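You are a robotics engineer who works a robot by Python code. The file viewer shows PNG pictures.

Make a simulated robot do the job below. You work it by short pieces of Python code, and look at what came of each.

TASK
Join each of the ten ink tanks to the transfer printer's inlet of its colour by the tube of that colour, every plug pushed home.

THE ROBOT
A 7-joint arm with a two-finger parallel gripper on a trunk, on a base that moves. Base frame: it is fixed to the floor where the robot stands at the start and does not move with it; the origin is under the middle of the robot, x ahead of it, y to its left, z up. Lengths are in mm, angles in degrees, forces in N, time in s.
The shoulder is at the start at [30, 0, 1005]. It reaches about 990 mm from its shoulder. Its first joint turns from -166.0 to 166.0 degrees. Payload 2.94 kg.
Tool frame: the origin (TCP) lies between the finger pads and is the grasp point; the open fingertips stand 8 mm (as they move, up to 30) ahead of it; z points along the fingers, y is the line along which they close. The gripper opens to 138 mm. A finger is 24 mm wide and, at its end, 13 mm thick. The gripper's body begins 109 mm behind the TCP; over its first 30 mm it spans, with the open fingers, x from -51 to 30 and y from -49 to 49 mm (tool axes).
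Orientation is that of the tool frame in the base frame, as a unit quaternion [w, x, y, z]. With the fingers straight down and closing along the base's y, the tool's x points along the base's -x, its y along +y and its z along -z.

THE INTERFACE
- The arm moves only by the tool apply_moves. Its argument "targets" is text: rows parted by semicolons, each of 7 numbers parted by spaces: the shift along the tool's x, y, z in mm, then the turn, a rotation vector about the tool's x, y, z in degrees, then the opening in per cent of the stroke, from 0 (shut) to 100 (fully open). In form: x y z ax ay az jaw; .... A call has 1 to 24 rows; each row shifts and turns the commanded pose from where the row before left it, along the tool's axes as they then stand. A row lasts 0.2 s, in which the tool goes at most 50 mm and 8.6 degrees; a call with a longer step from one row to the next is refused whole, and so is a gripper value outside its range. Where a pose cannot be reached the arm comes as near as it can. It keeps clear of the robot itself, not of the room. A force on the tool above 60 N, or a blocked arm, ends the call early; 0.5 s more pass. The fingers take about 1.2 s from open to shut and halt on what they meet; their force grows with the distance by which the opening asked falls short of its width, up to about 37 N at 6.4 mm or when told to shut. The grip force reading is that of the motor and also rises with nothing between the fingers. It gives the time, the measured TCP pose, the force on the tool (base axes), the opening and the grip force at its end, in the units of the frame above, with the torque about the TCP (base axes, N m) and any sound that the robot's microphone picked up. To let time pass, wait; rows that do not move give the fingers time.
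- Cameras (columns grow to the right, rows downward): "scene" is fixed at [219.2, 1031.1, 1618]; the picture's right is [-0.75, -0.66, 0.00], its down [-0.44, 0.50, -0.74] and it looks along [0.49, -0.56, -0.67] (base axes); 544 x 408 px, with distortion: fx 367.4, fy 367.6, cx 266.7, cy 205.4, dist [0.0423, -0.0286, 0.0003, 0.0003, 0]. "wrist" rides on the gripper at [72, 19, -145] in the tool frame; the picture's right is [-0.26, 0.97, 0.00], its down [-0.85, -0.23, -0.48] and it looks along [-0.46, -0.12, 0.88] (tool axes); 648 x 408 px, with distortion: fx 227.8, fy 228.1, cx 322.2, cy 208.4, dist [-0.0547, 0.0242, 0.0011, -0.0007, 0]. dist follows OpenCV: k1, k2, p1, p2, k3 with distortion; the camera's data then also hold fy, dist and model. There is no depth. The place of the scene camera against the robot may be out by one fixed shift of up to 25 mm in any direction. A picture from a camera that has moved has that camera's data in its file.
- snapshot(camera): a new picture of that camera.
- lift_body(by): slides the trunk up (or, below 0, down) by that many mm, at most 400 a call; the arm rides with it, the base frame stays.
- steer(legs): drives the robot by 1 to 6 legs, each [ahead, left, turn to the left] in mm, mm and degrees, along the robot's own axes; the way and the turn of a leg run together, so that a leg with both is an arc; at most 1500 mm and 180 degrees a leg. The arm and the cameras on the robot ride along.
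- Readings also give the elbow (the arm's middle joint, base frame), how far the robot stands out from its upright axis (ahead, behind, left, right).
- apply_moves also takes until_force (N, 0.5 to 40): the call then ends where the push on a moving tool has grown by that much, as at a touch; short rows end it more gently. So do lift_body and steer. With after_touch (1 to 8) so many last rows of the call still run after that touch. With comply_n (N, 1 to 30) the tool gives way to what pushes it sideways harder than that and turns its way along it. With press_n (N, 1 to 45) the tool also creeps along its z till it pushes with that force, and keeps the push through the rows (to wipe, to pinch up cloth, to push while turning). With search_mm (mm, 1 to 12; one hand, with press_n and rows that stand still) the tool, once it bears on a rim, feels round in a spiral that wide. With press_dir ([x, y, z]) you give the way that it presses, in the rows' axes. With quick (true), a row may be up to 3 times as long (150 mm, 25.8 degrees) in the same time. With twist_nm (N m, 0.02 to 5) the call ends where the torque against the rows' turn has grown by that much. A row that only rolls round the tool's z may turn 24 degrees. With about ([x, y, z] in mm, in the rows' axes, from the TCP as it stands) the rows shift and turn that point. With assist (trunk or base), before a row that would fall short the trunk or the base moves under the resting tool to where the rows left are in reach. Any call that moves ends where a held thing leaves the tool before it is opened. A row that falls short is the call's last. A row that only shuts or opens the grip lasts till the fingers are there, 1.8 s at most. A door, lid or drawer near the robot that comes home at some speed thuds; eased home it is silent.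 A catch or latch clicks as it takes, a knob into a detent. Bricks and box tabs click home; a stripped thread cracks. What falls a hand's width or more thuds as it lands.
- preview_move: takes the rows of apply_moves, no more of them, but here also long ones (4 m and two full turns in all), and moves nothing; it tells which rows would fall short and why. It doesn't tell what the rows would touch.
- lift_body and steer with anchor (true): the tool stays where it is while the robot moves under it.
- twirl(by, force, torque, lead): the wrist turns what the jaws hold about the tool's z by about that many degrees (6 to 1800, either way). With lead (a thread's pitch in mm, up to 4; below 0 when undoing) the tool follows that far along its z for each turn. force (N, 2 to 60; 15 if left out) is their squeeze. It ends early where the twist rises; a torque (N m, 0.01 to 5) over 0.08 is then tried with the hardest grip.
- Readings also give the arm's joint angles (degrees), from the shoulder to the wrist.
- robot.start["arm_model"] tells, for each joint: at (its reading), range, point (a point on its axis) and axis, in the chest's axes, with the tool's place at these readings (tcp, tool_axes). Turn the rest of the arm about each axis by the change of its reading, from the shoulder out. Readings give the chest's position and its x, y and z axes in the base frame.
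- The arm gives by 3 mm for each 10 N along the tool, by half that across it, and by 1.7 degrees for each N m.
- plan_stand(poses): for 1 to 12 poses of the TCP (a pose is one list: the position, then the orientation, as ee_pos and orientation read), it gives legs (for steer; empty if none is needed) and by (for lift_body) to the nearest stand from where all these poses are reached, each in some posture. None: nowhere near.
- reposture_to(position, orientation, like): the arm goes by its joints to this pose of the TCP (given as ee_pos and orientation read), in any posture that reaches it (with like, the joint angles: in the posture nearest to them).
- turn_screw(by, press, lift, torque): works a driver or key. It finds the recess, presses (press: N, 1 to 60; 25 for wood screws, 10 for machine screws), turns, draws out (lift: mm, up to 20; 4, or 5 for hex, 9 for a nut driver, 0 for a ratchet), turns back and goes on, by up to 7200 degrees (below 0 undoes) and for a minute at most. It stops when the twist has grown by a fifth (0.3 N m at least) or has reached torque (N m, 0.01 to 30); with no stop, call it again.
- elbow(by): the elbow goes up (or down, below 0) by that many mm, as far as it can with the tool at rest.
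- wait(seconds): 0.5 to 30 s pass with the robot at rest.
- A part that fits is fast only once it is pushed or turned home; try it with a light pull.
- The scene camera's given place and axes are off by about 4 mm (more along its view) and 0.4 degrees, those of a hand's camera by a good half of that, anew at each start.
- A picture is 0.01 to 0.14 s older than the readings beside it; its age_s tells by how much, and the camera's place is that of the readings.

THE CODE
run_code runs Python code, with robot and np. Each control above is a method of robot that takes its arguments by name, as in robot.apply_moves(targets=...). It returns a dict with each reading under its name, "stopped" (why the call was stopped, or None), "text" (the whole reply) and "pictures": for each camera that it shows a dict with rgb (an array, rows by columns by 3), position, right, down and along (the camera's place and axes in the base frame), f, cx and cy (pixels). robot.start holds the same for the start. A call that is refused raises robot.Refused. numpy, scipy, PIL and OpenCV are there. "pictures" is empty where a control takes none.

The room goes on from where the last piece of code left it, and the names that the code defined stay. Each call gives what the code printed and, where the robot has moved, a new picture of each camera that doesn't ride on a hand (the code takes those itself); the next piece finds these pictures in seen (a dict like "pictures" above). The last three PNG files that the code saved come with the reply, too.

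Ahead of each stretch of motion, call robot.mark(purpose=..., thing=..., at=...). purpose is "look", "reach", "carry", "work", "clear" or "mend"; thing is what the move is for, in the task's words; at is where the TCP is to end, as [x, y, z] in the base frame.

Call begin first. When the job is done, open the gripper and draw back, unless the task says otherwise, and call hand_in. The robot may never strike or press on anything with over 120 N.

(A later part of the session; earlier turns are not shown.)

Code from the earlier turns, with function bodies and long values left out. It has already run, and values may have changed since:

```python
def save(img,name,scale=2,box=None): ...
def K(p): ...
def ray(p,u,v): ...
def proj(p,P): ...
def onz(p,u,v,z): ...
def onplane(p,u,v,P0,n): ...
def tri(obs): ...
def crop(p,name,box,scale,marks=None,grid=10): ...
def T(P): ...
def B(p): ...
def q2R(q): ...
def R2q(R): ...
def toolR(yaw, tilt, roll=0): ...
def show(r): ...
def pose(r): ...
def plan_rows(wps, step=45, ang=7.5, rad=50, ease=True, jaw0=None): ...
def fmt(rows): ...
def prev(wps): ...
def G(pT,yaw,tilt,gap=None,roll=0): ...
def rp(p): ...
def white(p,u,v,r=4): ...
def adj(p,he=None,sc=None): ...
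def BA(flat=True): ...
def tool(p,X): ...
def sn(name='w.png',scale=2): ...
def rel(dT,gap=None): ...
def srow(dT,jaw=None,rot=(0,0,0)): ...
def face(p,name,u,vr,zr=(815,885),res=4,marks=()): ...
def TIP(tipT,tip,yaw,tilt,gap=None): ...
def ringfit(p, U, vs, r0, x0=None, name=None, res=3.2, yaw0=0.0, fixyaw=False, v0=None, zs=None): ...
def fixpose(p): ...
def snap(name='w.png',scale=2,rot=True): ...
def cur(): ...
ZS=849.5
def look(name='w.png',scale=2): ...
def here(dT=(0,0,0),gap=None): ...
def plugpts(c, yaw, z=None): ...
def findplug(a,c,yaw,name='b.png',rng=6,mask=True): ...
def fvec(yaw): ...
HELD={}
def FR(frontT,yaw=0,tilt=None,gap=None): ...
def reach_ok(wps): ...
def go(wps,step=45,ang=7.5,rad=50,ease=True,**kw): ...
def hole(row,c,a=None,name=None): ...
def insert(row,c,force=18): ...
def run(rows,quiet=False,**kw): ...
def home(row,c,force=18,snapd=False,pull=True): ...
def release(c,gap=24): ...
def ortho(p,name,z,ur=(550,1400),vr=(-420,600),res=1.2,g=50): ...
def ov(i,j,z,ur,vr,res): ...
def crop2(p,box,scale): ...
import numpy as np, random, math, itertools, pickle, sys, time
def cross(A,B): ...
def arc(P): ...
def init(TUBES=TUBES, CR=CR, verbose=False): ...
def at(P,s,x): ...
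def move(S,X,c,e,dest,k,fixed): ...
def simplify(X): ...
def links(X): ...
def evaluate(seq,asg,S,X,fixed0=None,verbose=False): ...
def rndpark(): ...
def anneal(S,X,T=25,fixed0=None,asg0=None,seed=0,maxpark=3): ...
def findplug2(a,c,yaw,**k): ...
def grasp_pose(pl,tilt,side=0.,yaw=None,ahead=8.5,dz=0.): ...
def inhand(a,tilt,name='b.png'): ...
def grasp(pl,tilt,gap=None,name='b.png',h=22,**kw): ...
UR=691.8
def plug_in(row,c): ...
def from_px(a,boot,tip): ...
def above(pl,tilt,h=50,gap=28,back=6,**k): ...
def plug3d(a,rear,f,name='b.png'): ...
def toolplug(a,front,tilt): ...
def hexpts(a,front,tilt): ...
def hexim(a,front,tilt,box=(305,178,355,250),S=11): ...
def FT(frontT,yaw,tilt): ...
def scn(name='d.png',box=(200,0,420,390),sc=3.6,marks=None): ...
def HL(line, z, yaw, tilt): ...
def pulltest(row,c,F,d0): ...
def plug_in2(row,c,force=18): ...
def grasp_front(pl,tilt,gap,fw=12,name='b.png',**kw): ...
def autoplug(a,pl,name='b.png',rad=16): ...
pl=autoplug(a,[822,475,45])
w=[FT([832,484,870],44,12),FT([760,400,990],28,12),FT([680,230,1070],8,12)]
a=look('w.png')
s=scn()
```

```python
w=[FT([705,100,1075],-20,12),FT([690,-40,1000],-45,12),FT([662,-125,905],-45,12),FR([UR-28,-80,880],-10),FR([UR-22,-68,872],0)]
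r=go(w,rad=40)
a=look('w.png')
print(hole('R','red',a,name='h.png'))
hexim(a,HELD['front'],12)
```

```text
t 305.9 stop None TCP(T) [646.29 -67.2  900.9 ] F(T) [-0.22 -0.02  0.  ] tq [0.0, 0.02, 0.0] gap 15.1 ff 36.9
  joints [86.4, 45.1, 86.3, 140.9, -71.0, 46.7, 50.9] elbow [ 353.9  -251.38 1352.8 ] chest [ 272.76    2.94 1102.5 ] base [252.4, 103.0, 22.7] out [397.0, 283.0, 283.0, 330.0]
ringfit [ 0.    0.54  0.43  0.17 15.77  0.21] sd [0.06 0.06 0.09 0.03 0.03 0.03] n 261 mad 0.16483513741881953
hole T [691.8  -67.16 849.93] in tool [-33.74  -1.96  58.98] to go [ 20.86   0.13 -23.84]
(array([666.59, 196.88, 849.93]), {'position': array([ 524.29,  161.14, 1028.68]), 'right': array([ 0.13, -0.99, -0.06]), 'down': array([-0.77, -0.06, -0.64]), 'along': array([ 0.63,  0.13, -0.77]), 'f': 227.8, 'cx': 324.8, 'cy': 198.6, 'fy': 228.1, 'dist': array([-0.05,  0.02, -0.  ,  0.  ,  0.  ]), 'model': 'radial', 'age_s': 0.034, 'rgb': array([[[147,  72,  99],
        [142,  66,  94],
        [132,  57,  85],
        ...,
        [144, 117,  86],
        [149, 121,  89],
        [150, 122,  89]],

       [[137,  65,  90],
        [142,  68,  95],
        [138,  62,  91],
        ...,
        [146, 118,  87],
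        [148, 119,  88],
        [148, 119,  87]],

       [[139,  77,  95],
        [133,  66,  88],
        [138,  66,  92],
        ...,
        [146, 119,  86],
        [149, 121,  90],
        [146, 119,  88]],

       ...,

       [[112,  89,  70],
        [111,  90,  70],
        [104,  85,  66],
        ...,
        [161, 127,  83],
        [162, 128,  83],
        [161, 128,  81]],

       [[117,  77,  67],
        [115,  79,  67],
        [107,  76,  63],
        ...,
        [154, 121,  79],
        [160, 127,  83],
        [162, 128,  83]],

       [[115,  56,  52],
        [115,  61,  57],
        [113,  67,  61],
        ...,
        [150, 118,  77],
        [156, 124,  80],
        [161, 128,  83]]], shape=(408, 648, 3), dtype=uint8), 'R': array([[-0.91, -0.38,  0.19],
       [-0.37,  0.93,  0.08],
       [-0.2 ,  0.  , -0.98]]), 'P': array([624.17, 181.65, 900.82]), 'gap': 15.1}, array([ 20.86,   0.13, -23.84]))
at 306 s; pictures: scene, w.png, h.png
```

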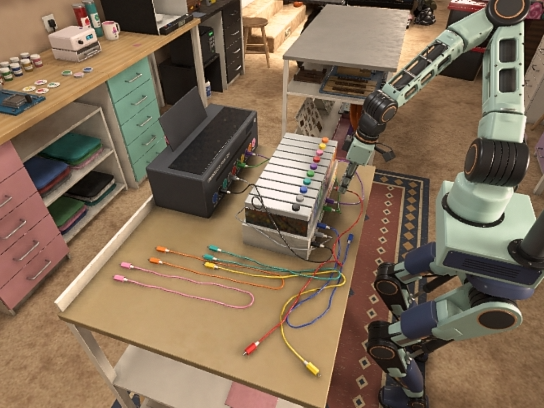

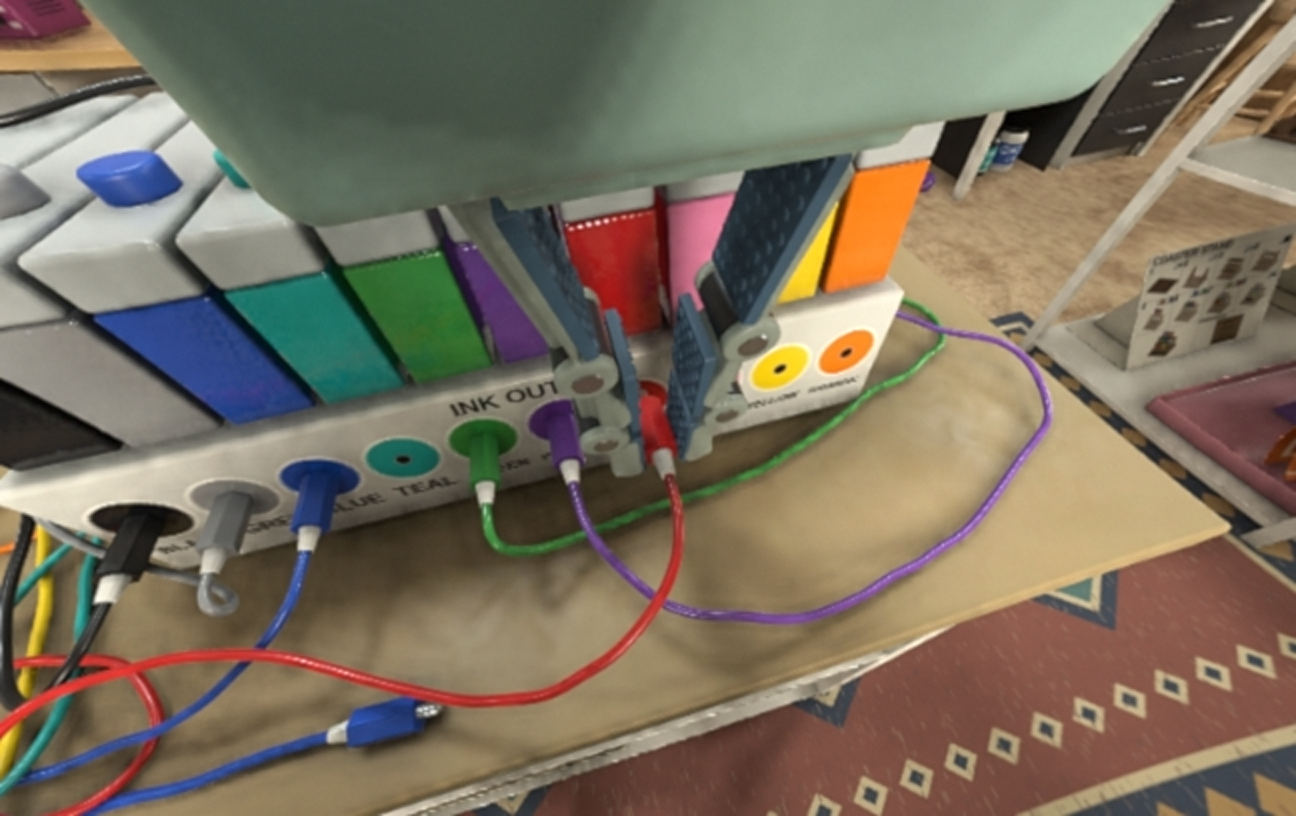

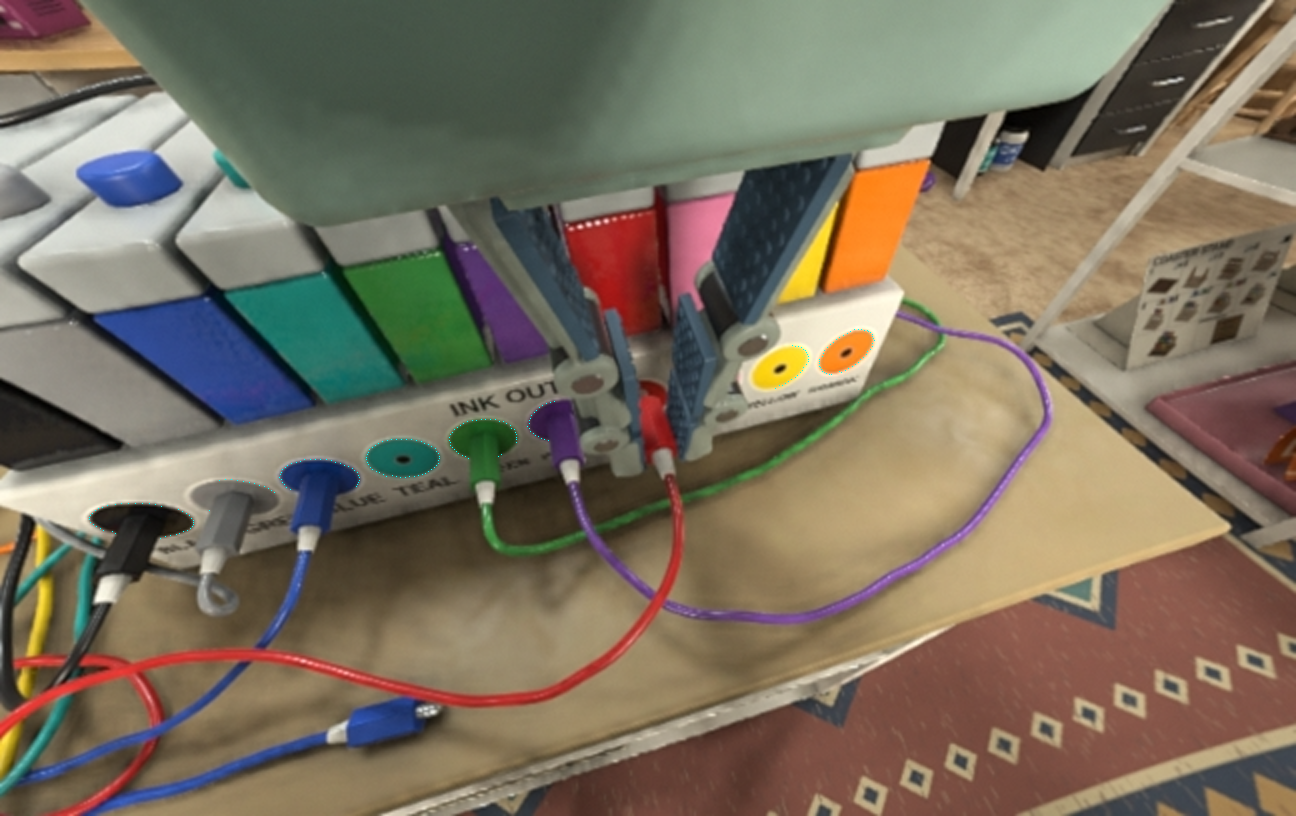

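```python
r=go([FR([UR-15,-67.3,ZS+0.3],0)])
robot.mark(purpose='work',thing='red tube plug into the red tank',at=list(B([UR-24,-67,880])))
r=plug_in2('R','red')
a=look('w.png')
```

```text
t 306.7 stop None TCP(T) [650.47 -65.65 875.  ] F(T) [-0.43  0.28  0.8 ] tq [0.0, -0.02, -0.01] gap 15.1 ff 36.9
  joints [81.3, 46.0, 79.3, 141.2, -78.1, 43.8, 56.3] elbow [ 377.65 -256.12 1346.2 ] chest [ 272.8     3.03 1102.8 ] base [252.3, 103.0, 22.7] out [402.0, 283.0, 283.0, 331.0]
ringfit [-0.38  0.16 -0.43  0.16 15.88  0.28] sd [0.06 0.06 0.07 0.03 0.03 0.03] n 267 mad 0.13185019236563456
hole T [691.42 -67.54 849.07] in tool [-33.62  -2.53  33.17] to go [15.48 -0.52  1.54]
F [-2.06  1.59  0.4 ] None
ringfit [-0.12  0.52  0.27  0.12 15.81  0.19] sd [0.05 0.06 0.07 0.03 0.03 0.04] n 263 mad 0.15185379883130068
hole T [691.68 -67.18 849.77] in tool [-24.05  -1.79  34.  ] to go [ 6.3   0.22 -1.33]
  >> ['heard: snap']
F [-13.87   0.64   3.1 ] snap True
ringfit [-0.03 -0.88  0.17  0.08 15.85  0.23] sd [0.05 0.06 0.07 0.03 0.03 0.04] n 270 mad 0.17514425730037075
hole T [691.77 -68.58 849.67] in tool [-16.75  -1.86  32.27] to go [-1.22  0.14 -1.14]
pull 7.047719529815244 [ 1.96  0.83 -3.85]
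ringfit [-0.2   0.57  1.22  0.09 15.83  0.27] sd [0.05 0.06 0.07 0.03 0.03 0.04] n 274 mad 0.17195706310814796
hole T [691.6  -67.13 850.72] in tool [-16.78  -1.88  32.16] to go [-1.19  0.12 -1.04]
HELD
at 311 s; pictures: scene, w.png
```

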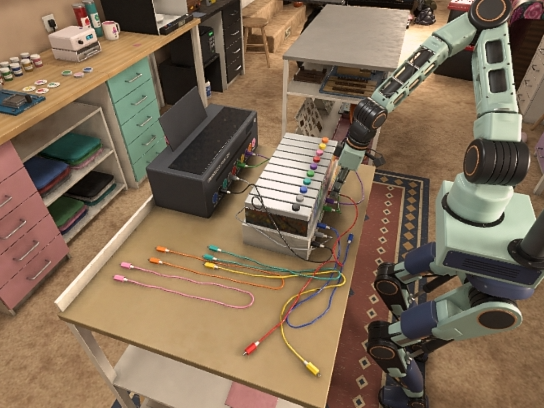

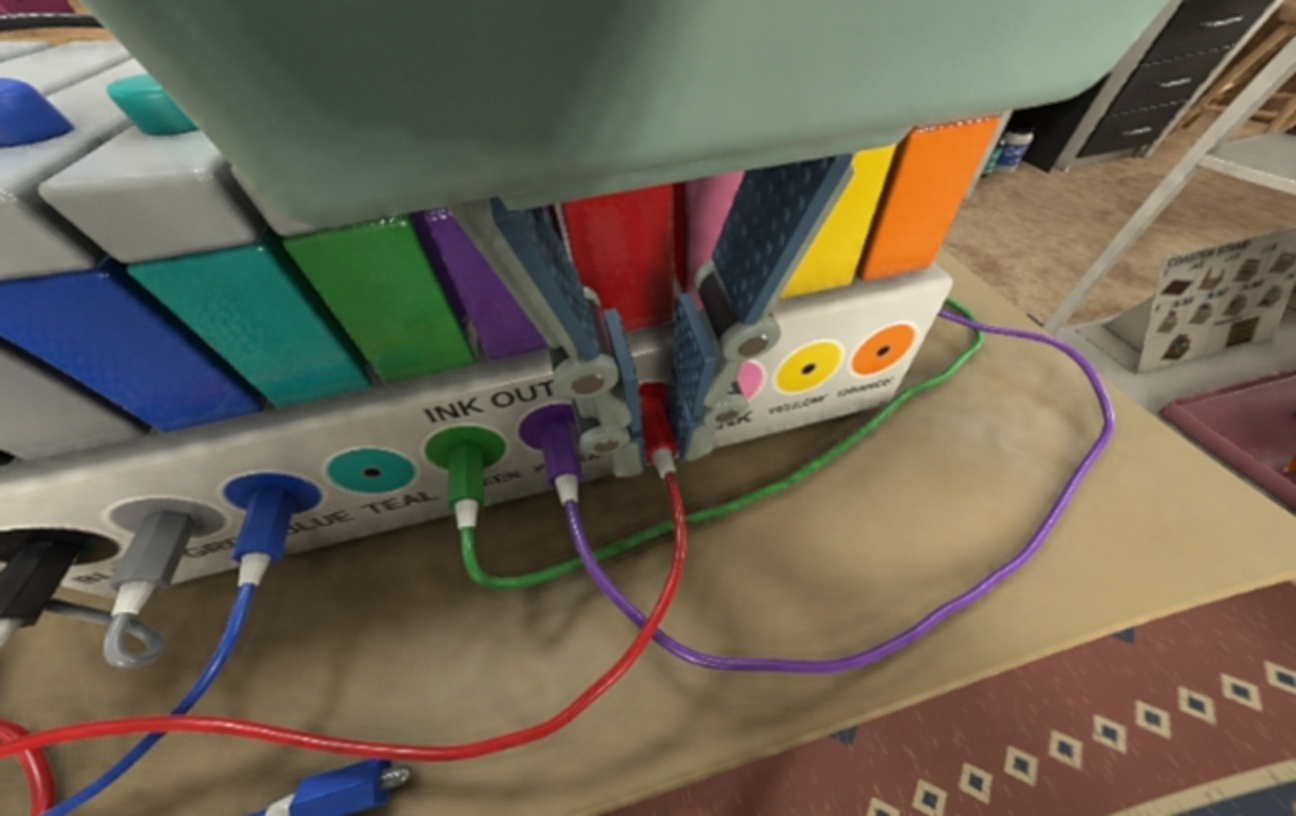

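```python
release('red')
robot.mark(purpose='reach',thing='teal tube plug',at=list(B([950,241,835])))
w=[here((-6,0,45),24),G([655,20,1010],0,10,24),G([690,215,1020],0,5,24)]
r=go(w)
a=look('w.png')
ortho(a,'o.png',803,(550,1000),(-50,560),0.6)
s=scn(); crop(s,'s.png',(280,190,370,330),8)
```

```text
t 314.0 stop None TCP(T) [ 685.36  212.64 1045.8 ] F(T) [-0.   -0.54  0.  ] tq [0.02, -0.05, -0.01] gap 23.5 ff 0.0
  joints [33.8, 31.4, 82.9, 108.9, -38.0, 68.2, 62.7] elbow [ 482.82  -72.98 1406.3 ] chest [ 273.07    2.38 1102.4 ] base [252.4, 103.0, 22.7] out [456.0, 283.0, 283.0, 283.0]
at 314 s; pictures: scene, o.png, d.png, s.png
```

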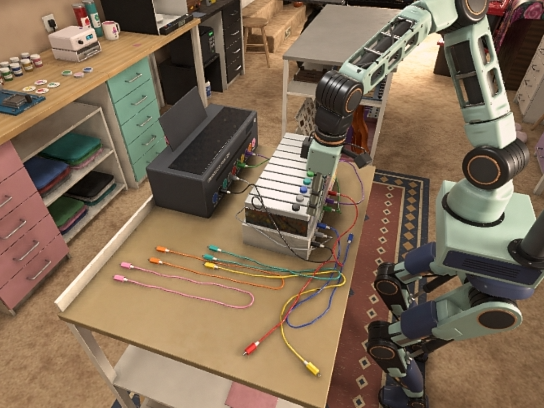

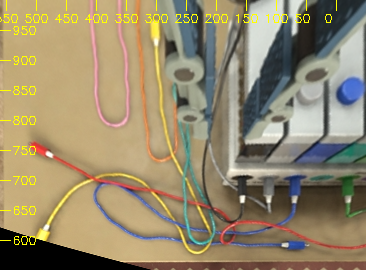

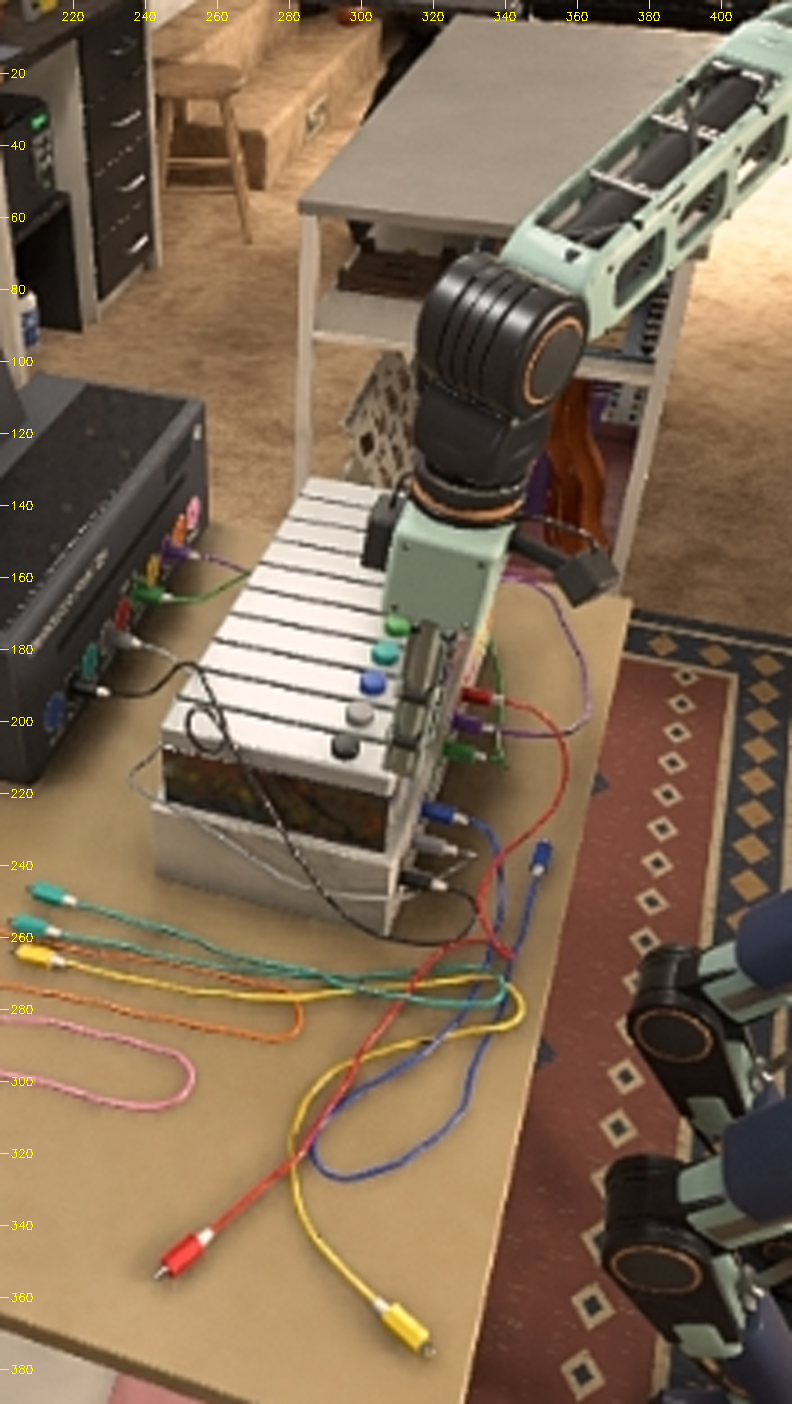

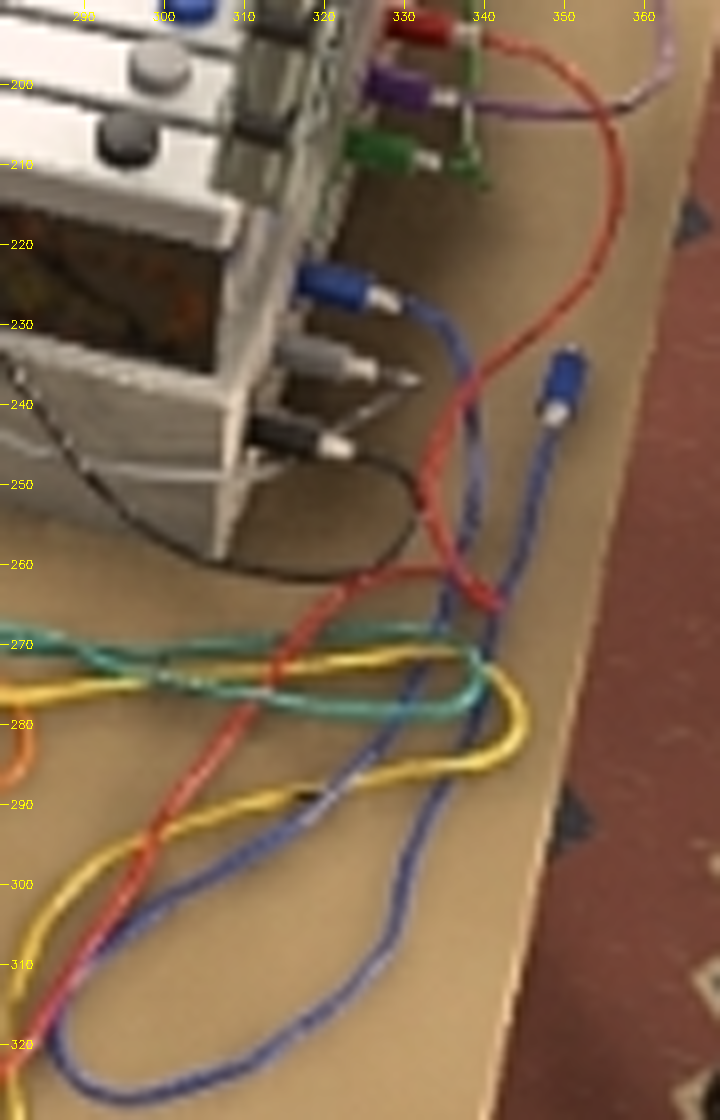

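```python
a=look('w.png')
ortho(a,'o.png',803,(560,860),(0,460),2.6)
crop(a,'c.png',(270,250,420,380),8)
```

```text
at 314 s; pictures: w.png, o.png, c.png
```

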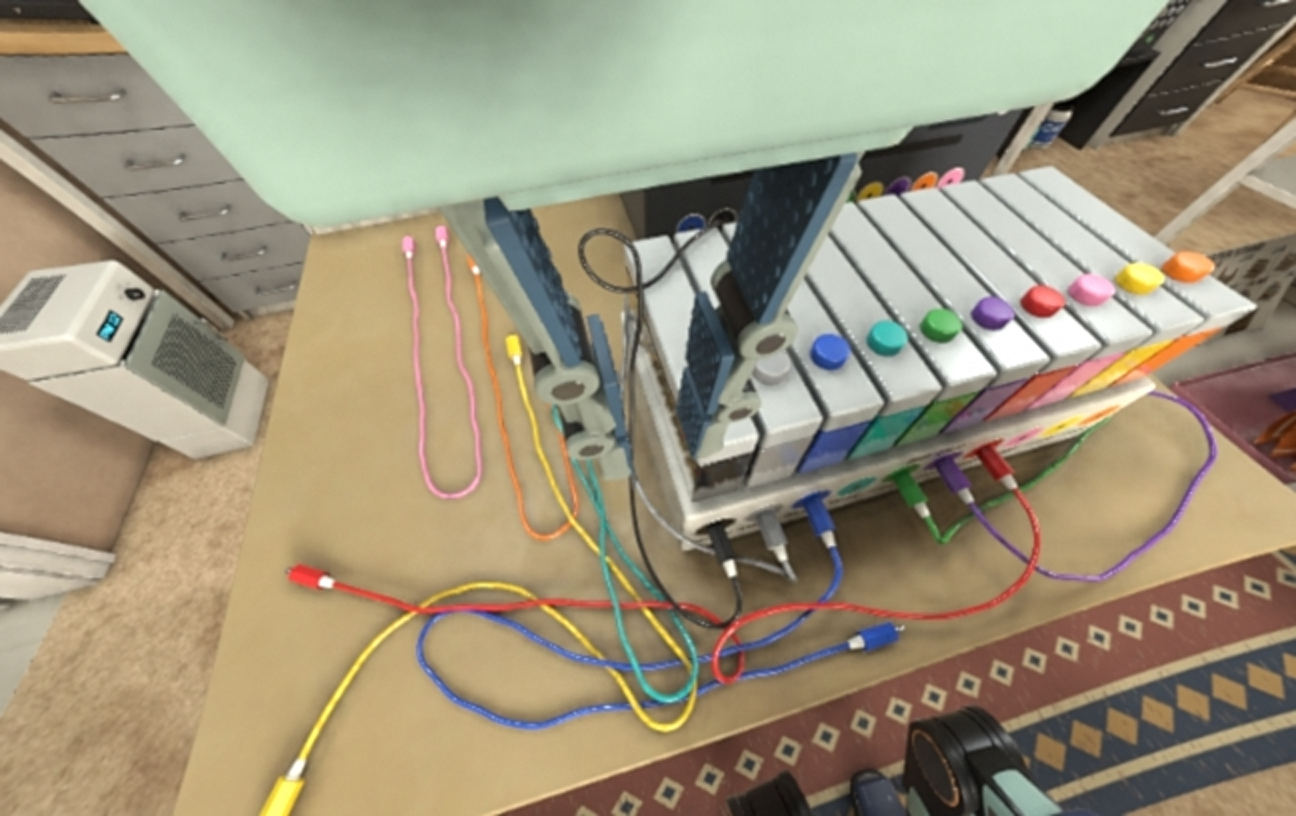

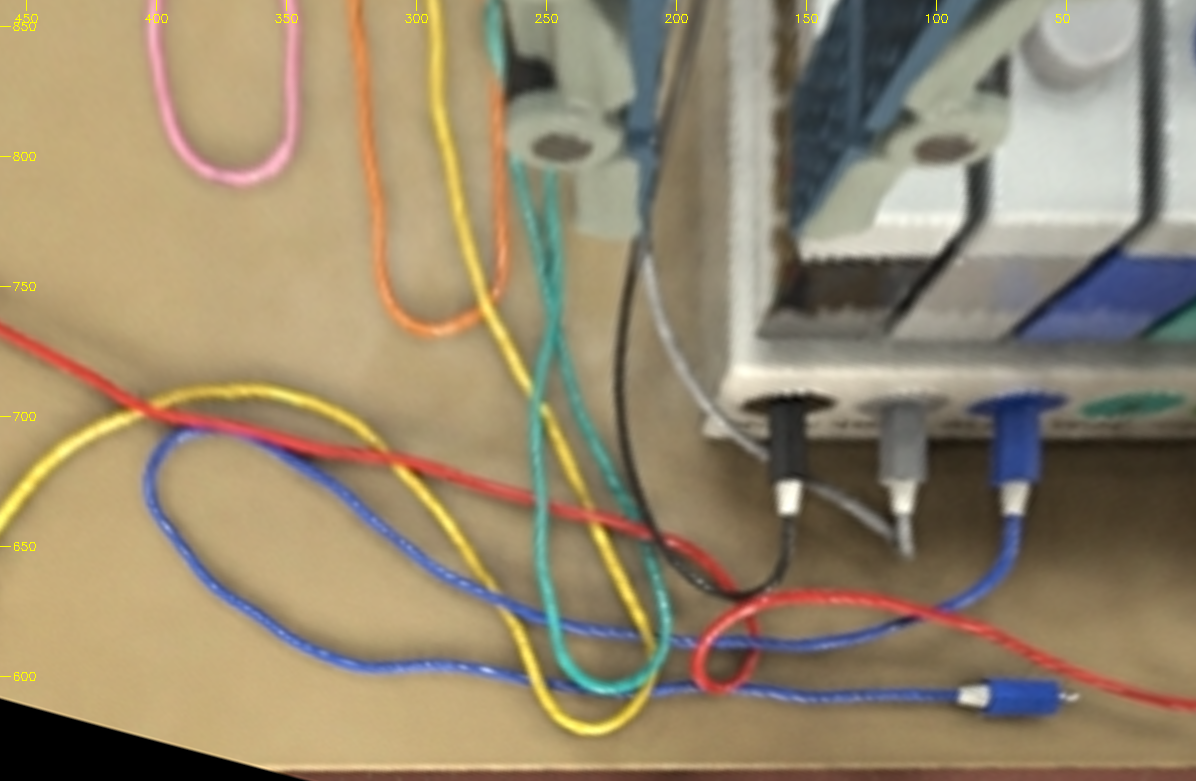

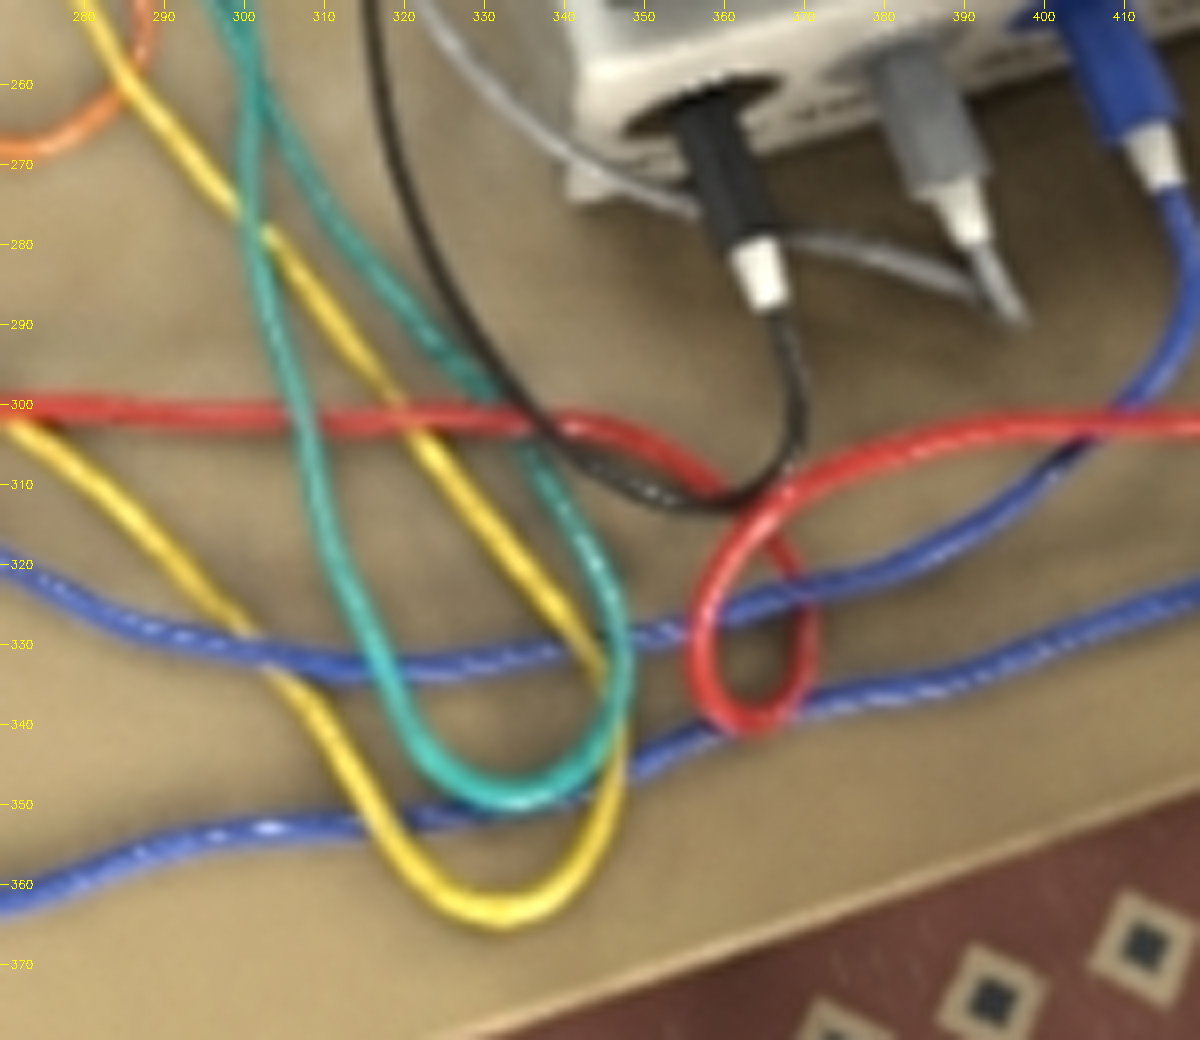

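```python
pl=np.array([951,241,-10.])
w=[G([850,262,1010],-5,10,24),above(pl,12,h=40,gap=24)]
r=go(w)
a=look('w.png')
pl=autoplug(a,pl); print(pl)
```

```text
t 316.5 stop None TCP(T) [948.67 245.82 876.8 ] F(T) [ 0.87 -0.24  0.3 ] tq [0.03, -0.01, 0.01] gap 23.5 ff 0.0
  joints [1.6, 65.9, 52.2, 62.7, -59.9, 65.4, 60.6] elbow [ 642.74   23.32 1230.4 ] chest [ 272.85    2.36 1102.4 ] base [252.3, 103.0, 22.7] out [705.0, 283.0, 295.0, 283.0]
boot [945.42 239.89 807.3 ] yaw -4.0
plug rear [949.91 239.58  -3.25] score 3.94
[949.91 239.58  -3.25]
at 316 s; pictures: scene, w.png, b.png
```

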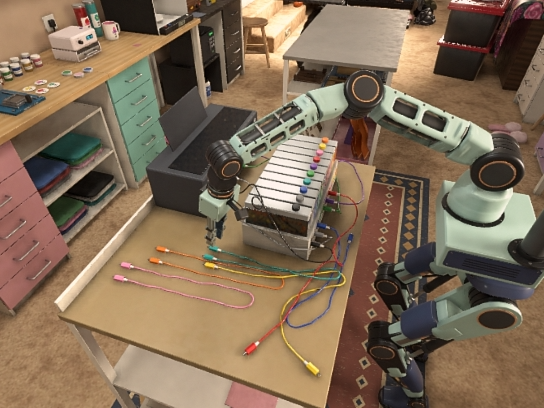

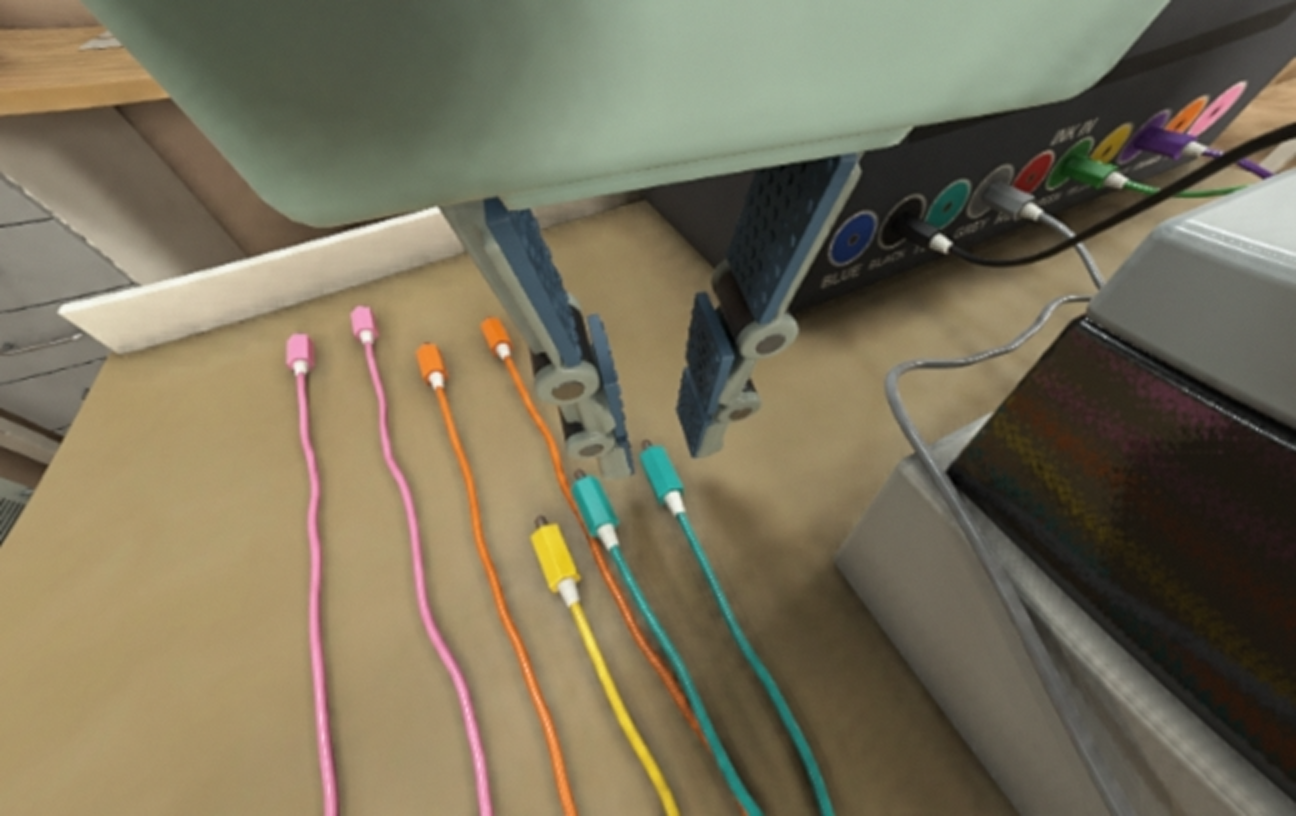

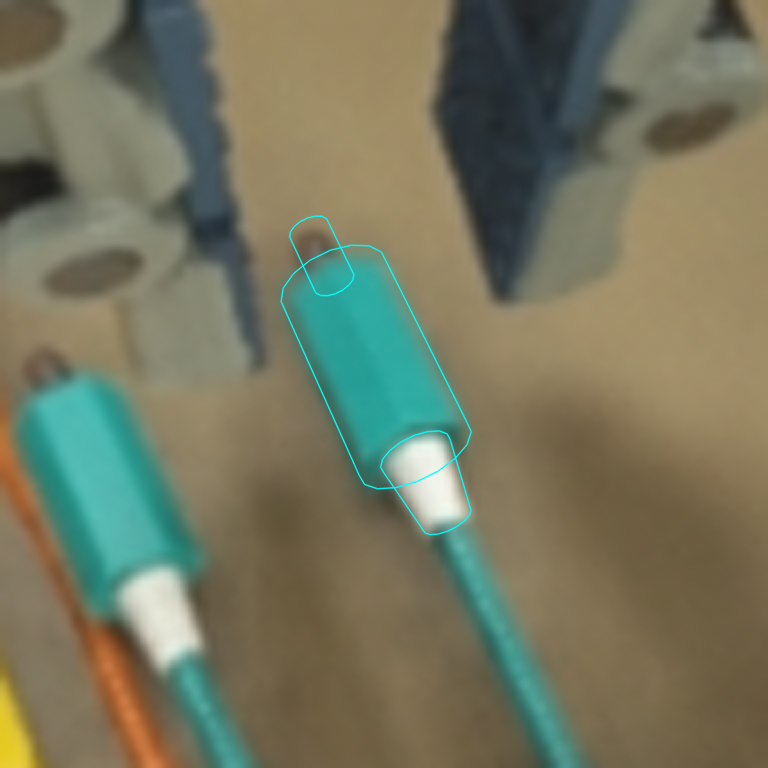

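```python
pTl=autoplug(a,[950,275,0],name='c.png',rad=10); print(pTl)
pYr=autoplug(a,[933,300,0],name='c2.png',rad=10); print(pYr)
if pTl[1]-pl[1]>32:
    r=grasp(pl,12,gap=23.5,dz=-1.5)
    print(HELD)
```

```text
boot [944.12 275.1  807.3 ] yaw 0.0
plug rear [949.12 275.6    1.5 ] score 3.91
[949.12 275.6    1.5 ]
boot [928.03 299.84 807.3 ] yaw 2.0
plug rear [932.28 300.     3.5 ] score 3.70
[932.28 300.     3.5 ]
t 318.4 stop None TCP(T) [952.29 240.91 831.4 ] F(T) [-0.63 -0.5   4.  ] tq [-0.04, 0.01, -0.02] gap 15.0 ff 34.8
  joints [2.7, 70.2, 52.1, 63.6, -63.7, 61.0, 55.0] elbow [ 650.39   17.43 1203.2 ] chest [ 272.14    1.14 1102.8 ] base [252.4, 103.0, 22.7] out [708.0, 283.0, 285.0, 283.0]
grasp err [ 0.63  0.33 -1.16]
plug rear [948.14 239.65  -6.06] score 3.78
front in tool [-15.98  -2.17  27.99] yaw diff -3.0
{'tilt': 12, 'front': array([-15.98,  -2.  ,  27.99])}
at 318 s; pictures: scene, c.png, c2.png, b.png
```

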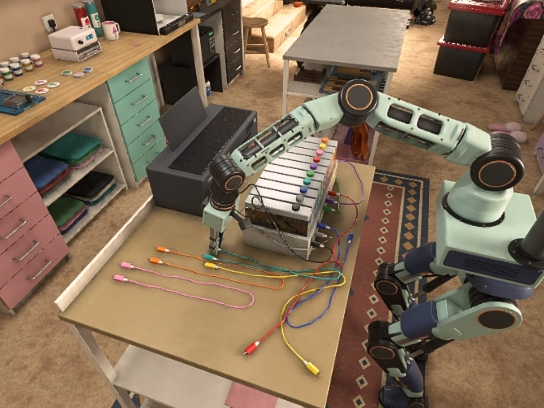

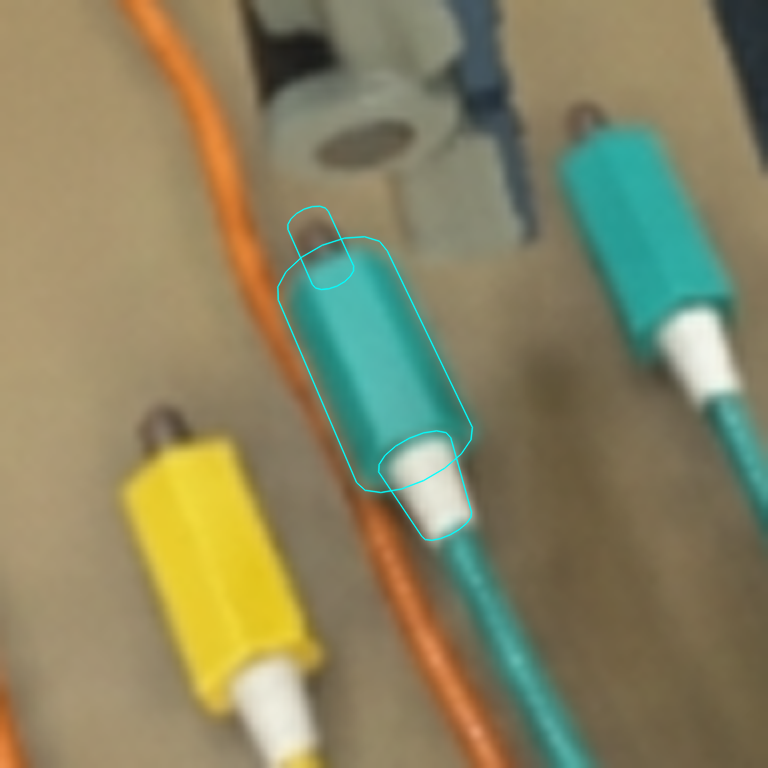

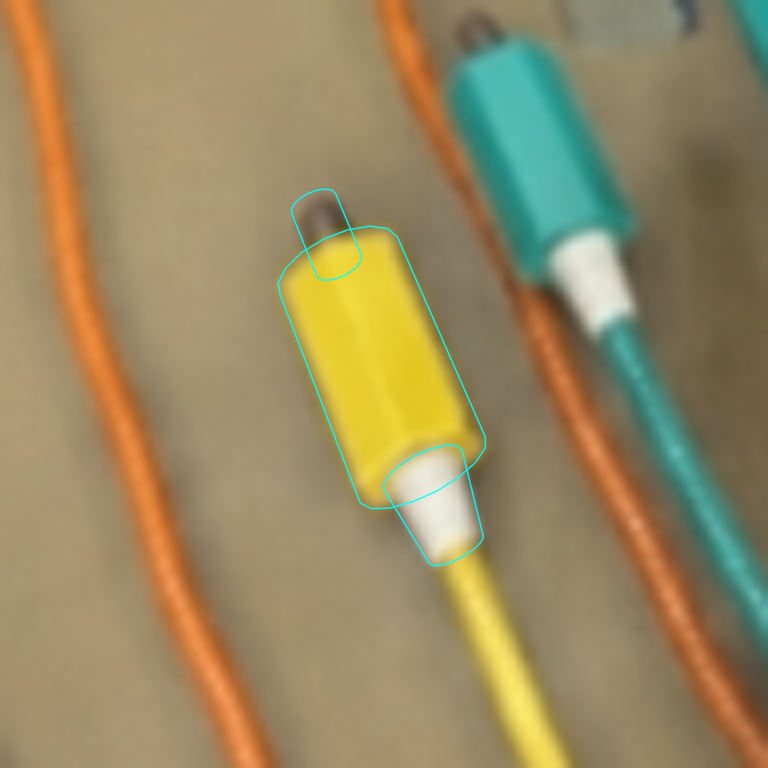

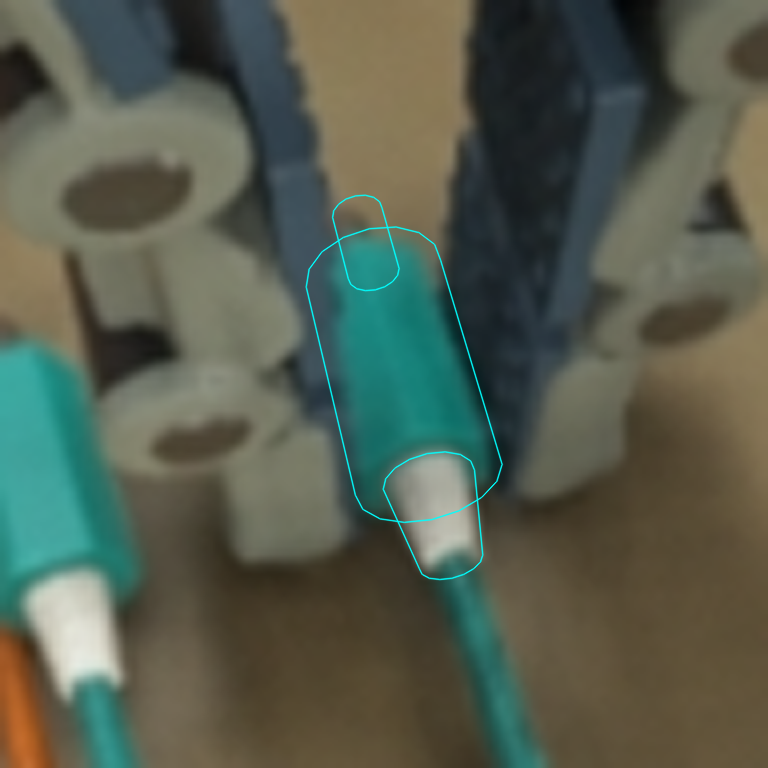

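```python
robot.mark(purpose='carry',thing='teal tube plug to the teal tank',at=list(B([UR-35,49,880])))
w=[FT([972,248,865],-3,12),FT([895,285,1040],0,12),FT([715,275,1170],-8,12),FT([700,110,1180],-30,12),FT([685,-50,1050],-45,12),FT([662,-40,935],-20,12),FR([UR-28,42,895],0),FR([UR-22,49,874],0)]
r=go(w,rad=45)
a=look('w.png')
_=hole('R','teal',a)
s=scn(); crop(s,'s.png',(280,170,380,330),7)
```

```text
t 324.7 stop None TCP(T) [646.31  51.11 893.5 ] F(T) [ 0.34  0.3  -0.4 ] tq [0.0, -0.04, -0.01] gap 15.0 ff 34.7
  joints [61.9, 38.4, 81.8, 142.0, -71.8, 43.2, 74.5] elbow [ 443.39 -180.44 1379.6 ] chest [ 273.78    1.45 1102.2 ] base [252.4, 103.0, 22.7] out [399.0, 283.0, 283.0, 283.0]
ringfit [-1.21 -0.01  0.02  0.12 15.72  0.28] sd [0.09 0.07 0.1  0.03 0.03 0.04] n 260 mad 0.22150107888505843
hole T [690.59  49.29 849.52] in tool [-34.03  -2.64  52.83] to go [ 22.85  -0.57 -20.51]
at 325 s; pictures: scene, w.png, d.png, s.png
```

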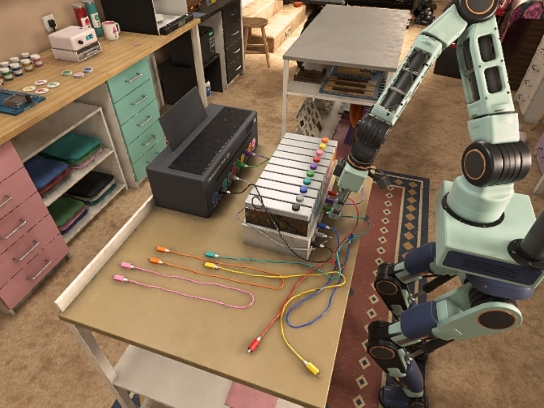

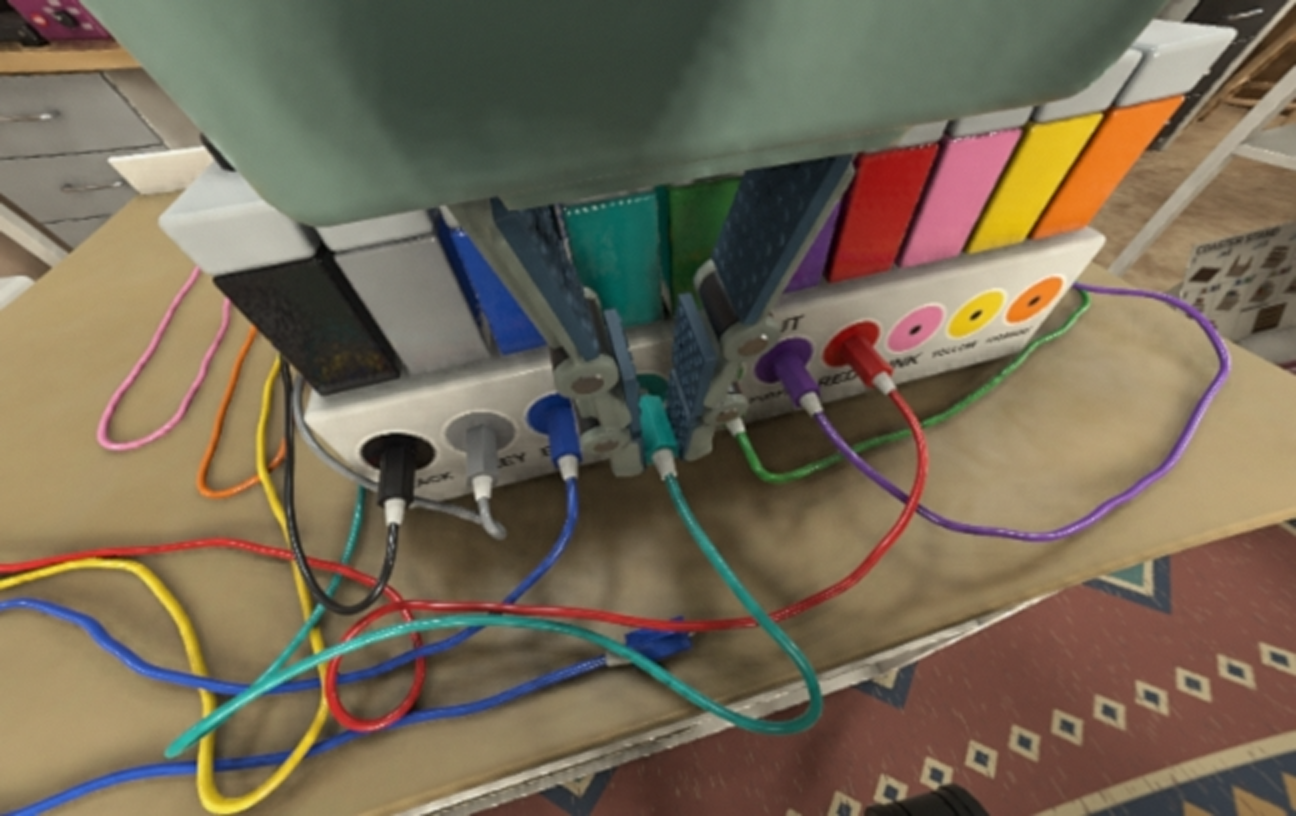

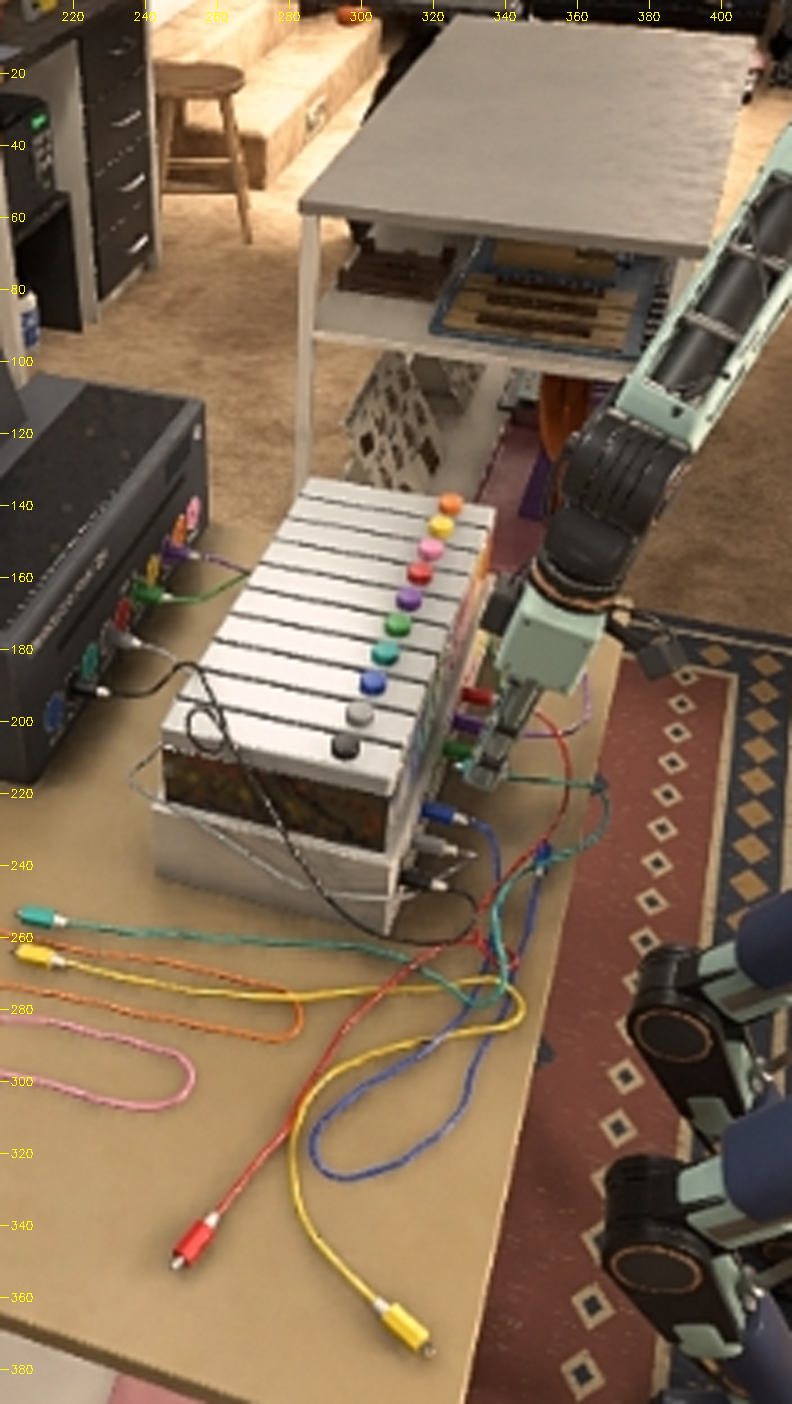

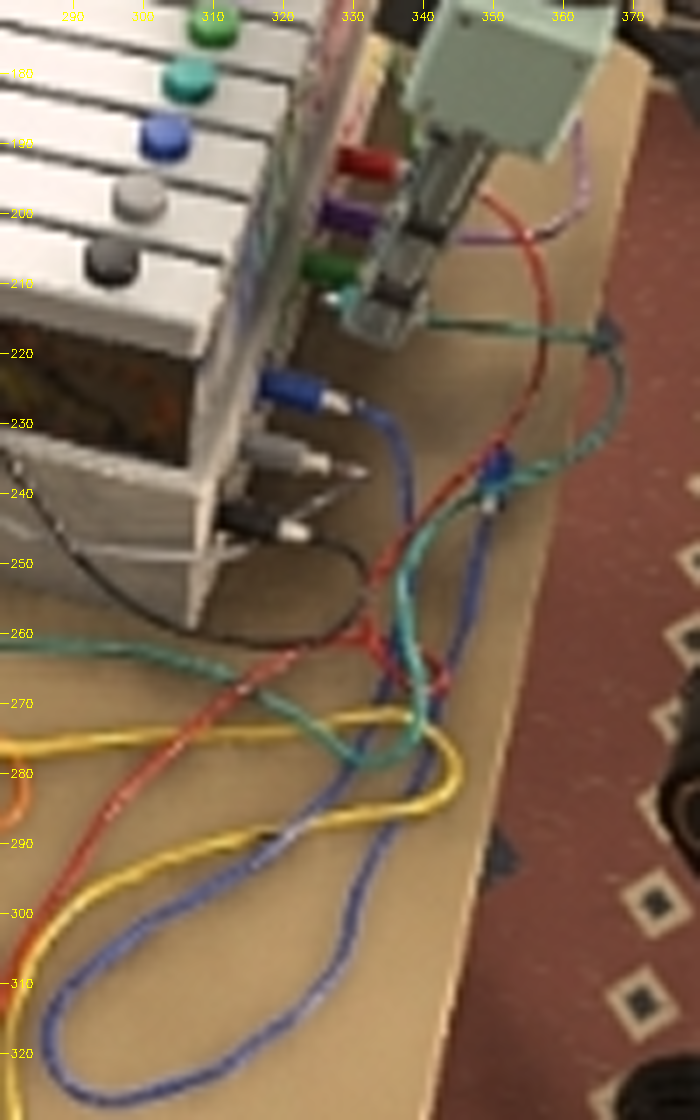

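```python
r=go([FR([UR-15,49.0,ZS+1.0],0)])
robot.mark(purpose='work',thing='teal tube plug into the teal tank',at=list(B([UR-24,49,878])))
r=plug_in2('R','teal')
a=look('w.png')
```

```text
t 325.3 stop None TCP(T) [655.    50.19 875.5 ] F(T) [-0.06 -0.41 -0.3 ] tq [-0.04, -0.04, 0.01] gap 15.0 ff 35.1
  joints [56.7, 39.7, 75.5, 140.9, -76.3, 42.1, 77.5] elbow [ 461.55 -175.8  1369.9 ] chest [ 273.55    1.43 1102.2 ] base [252.4, 103.0, 22.7] out [408.0, 283.0, 283.0, 283.0]
ringfit [ 0.27 -0.48  0.61  0.08 15.82  0.13] sd [0.08 0.08 0.09 0.04 0.03 0.04] n 260 mad 0.22031387668217306
hole T [692.07  48.82 850.11] in tool [-29.13  -1.92  32.94] to go [13.89  0.05 -2.1 ]
F [-3.53  4.34  0.2 ] None
ringfit [ 0.   -0.22  0.22  0.09 15.83  0.2 ] sd [0.07 0.07 0.08 0.03 0.03 0.03] n 269 mad 0.17691957953980797
hole T [691.8   49.08 849.72] in tool [-22.95  -1.88  29.79] to go [ 7.19  0.14 -0.32]
  >> ['heard: snap']
F [-11.88   2.64   2.5 ] snap True
ringfit [-0.16  2.48  0.93  0.17 15.84  0.29] sd [0.06 0.06 0.08 0.03 0.03 0.03] n 285 mad 0.17621890255725958
hole T [691.64  51.78 850.43] in tool [-15.5   -1.92  28.35] to go [-0.4   0.08 -0.45]
pull 6.250167776653309 [-1.73  3.    0.29]
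pull more 2.839979927394862 [ 4.4   3.38 -1.67]
ringfit [ 0.51  0.39  0.18  0.08 15.83  0.26] sd [0.07 0.06 0.08 0.03 0.03 0.03] n 284 mad 0.19878643445916924
hole T [692.31  49.69 849.68] in tool [-15.53  -1.92  28.3 ] to go [-0.38  0.08 -0.4 ]
HELD
at 330 s; pictures: scene, w.png
```

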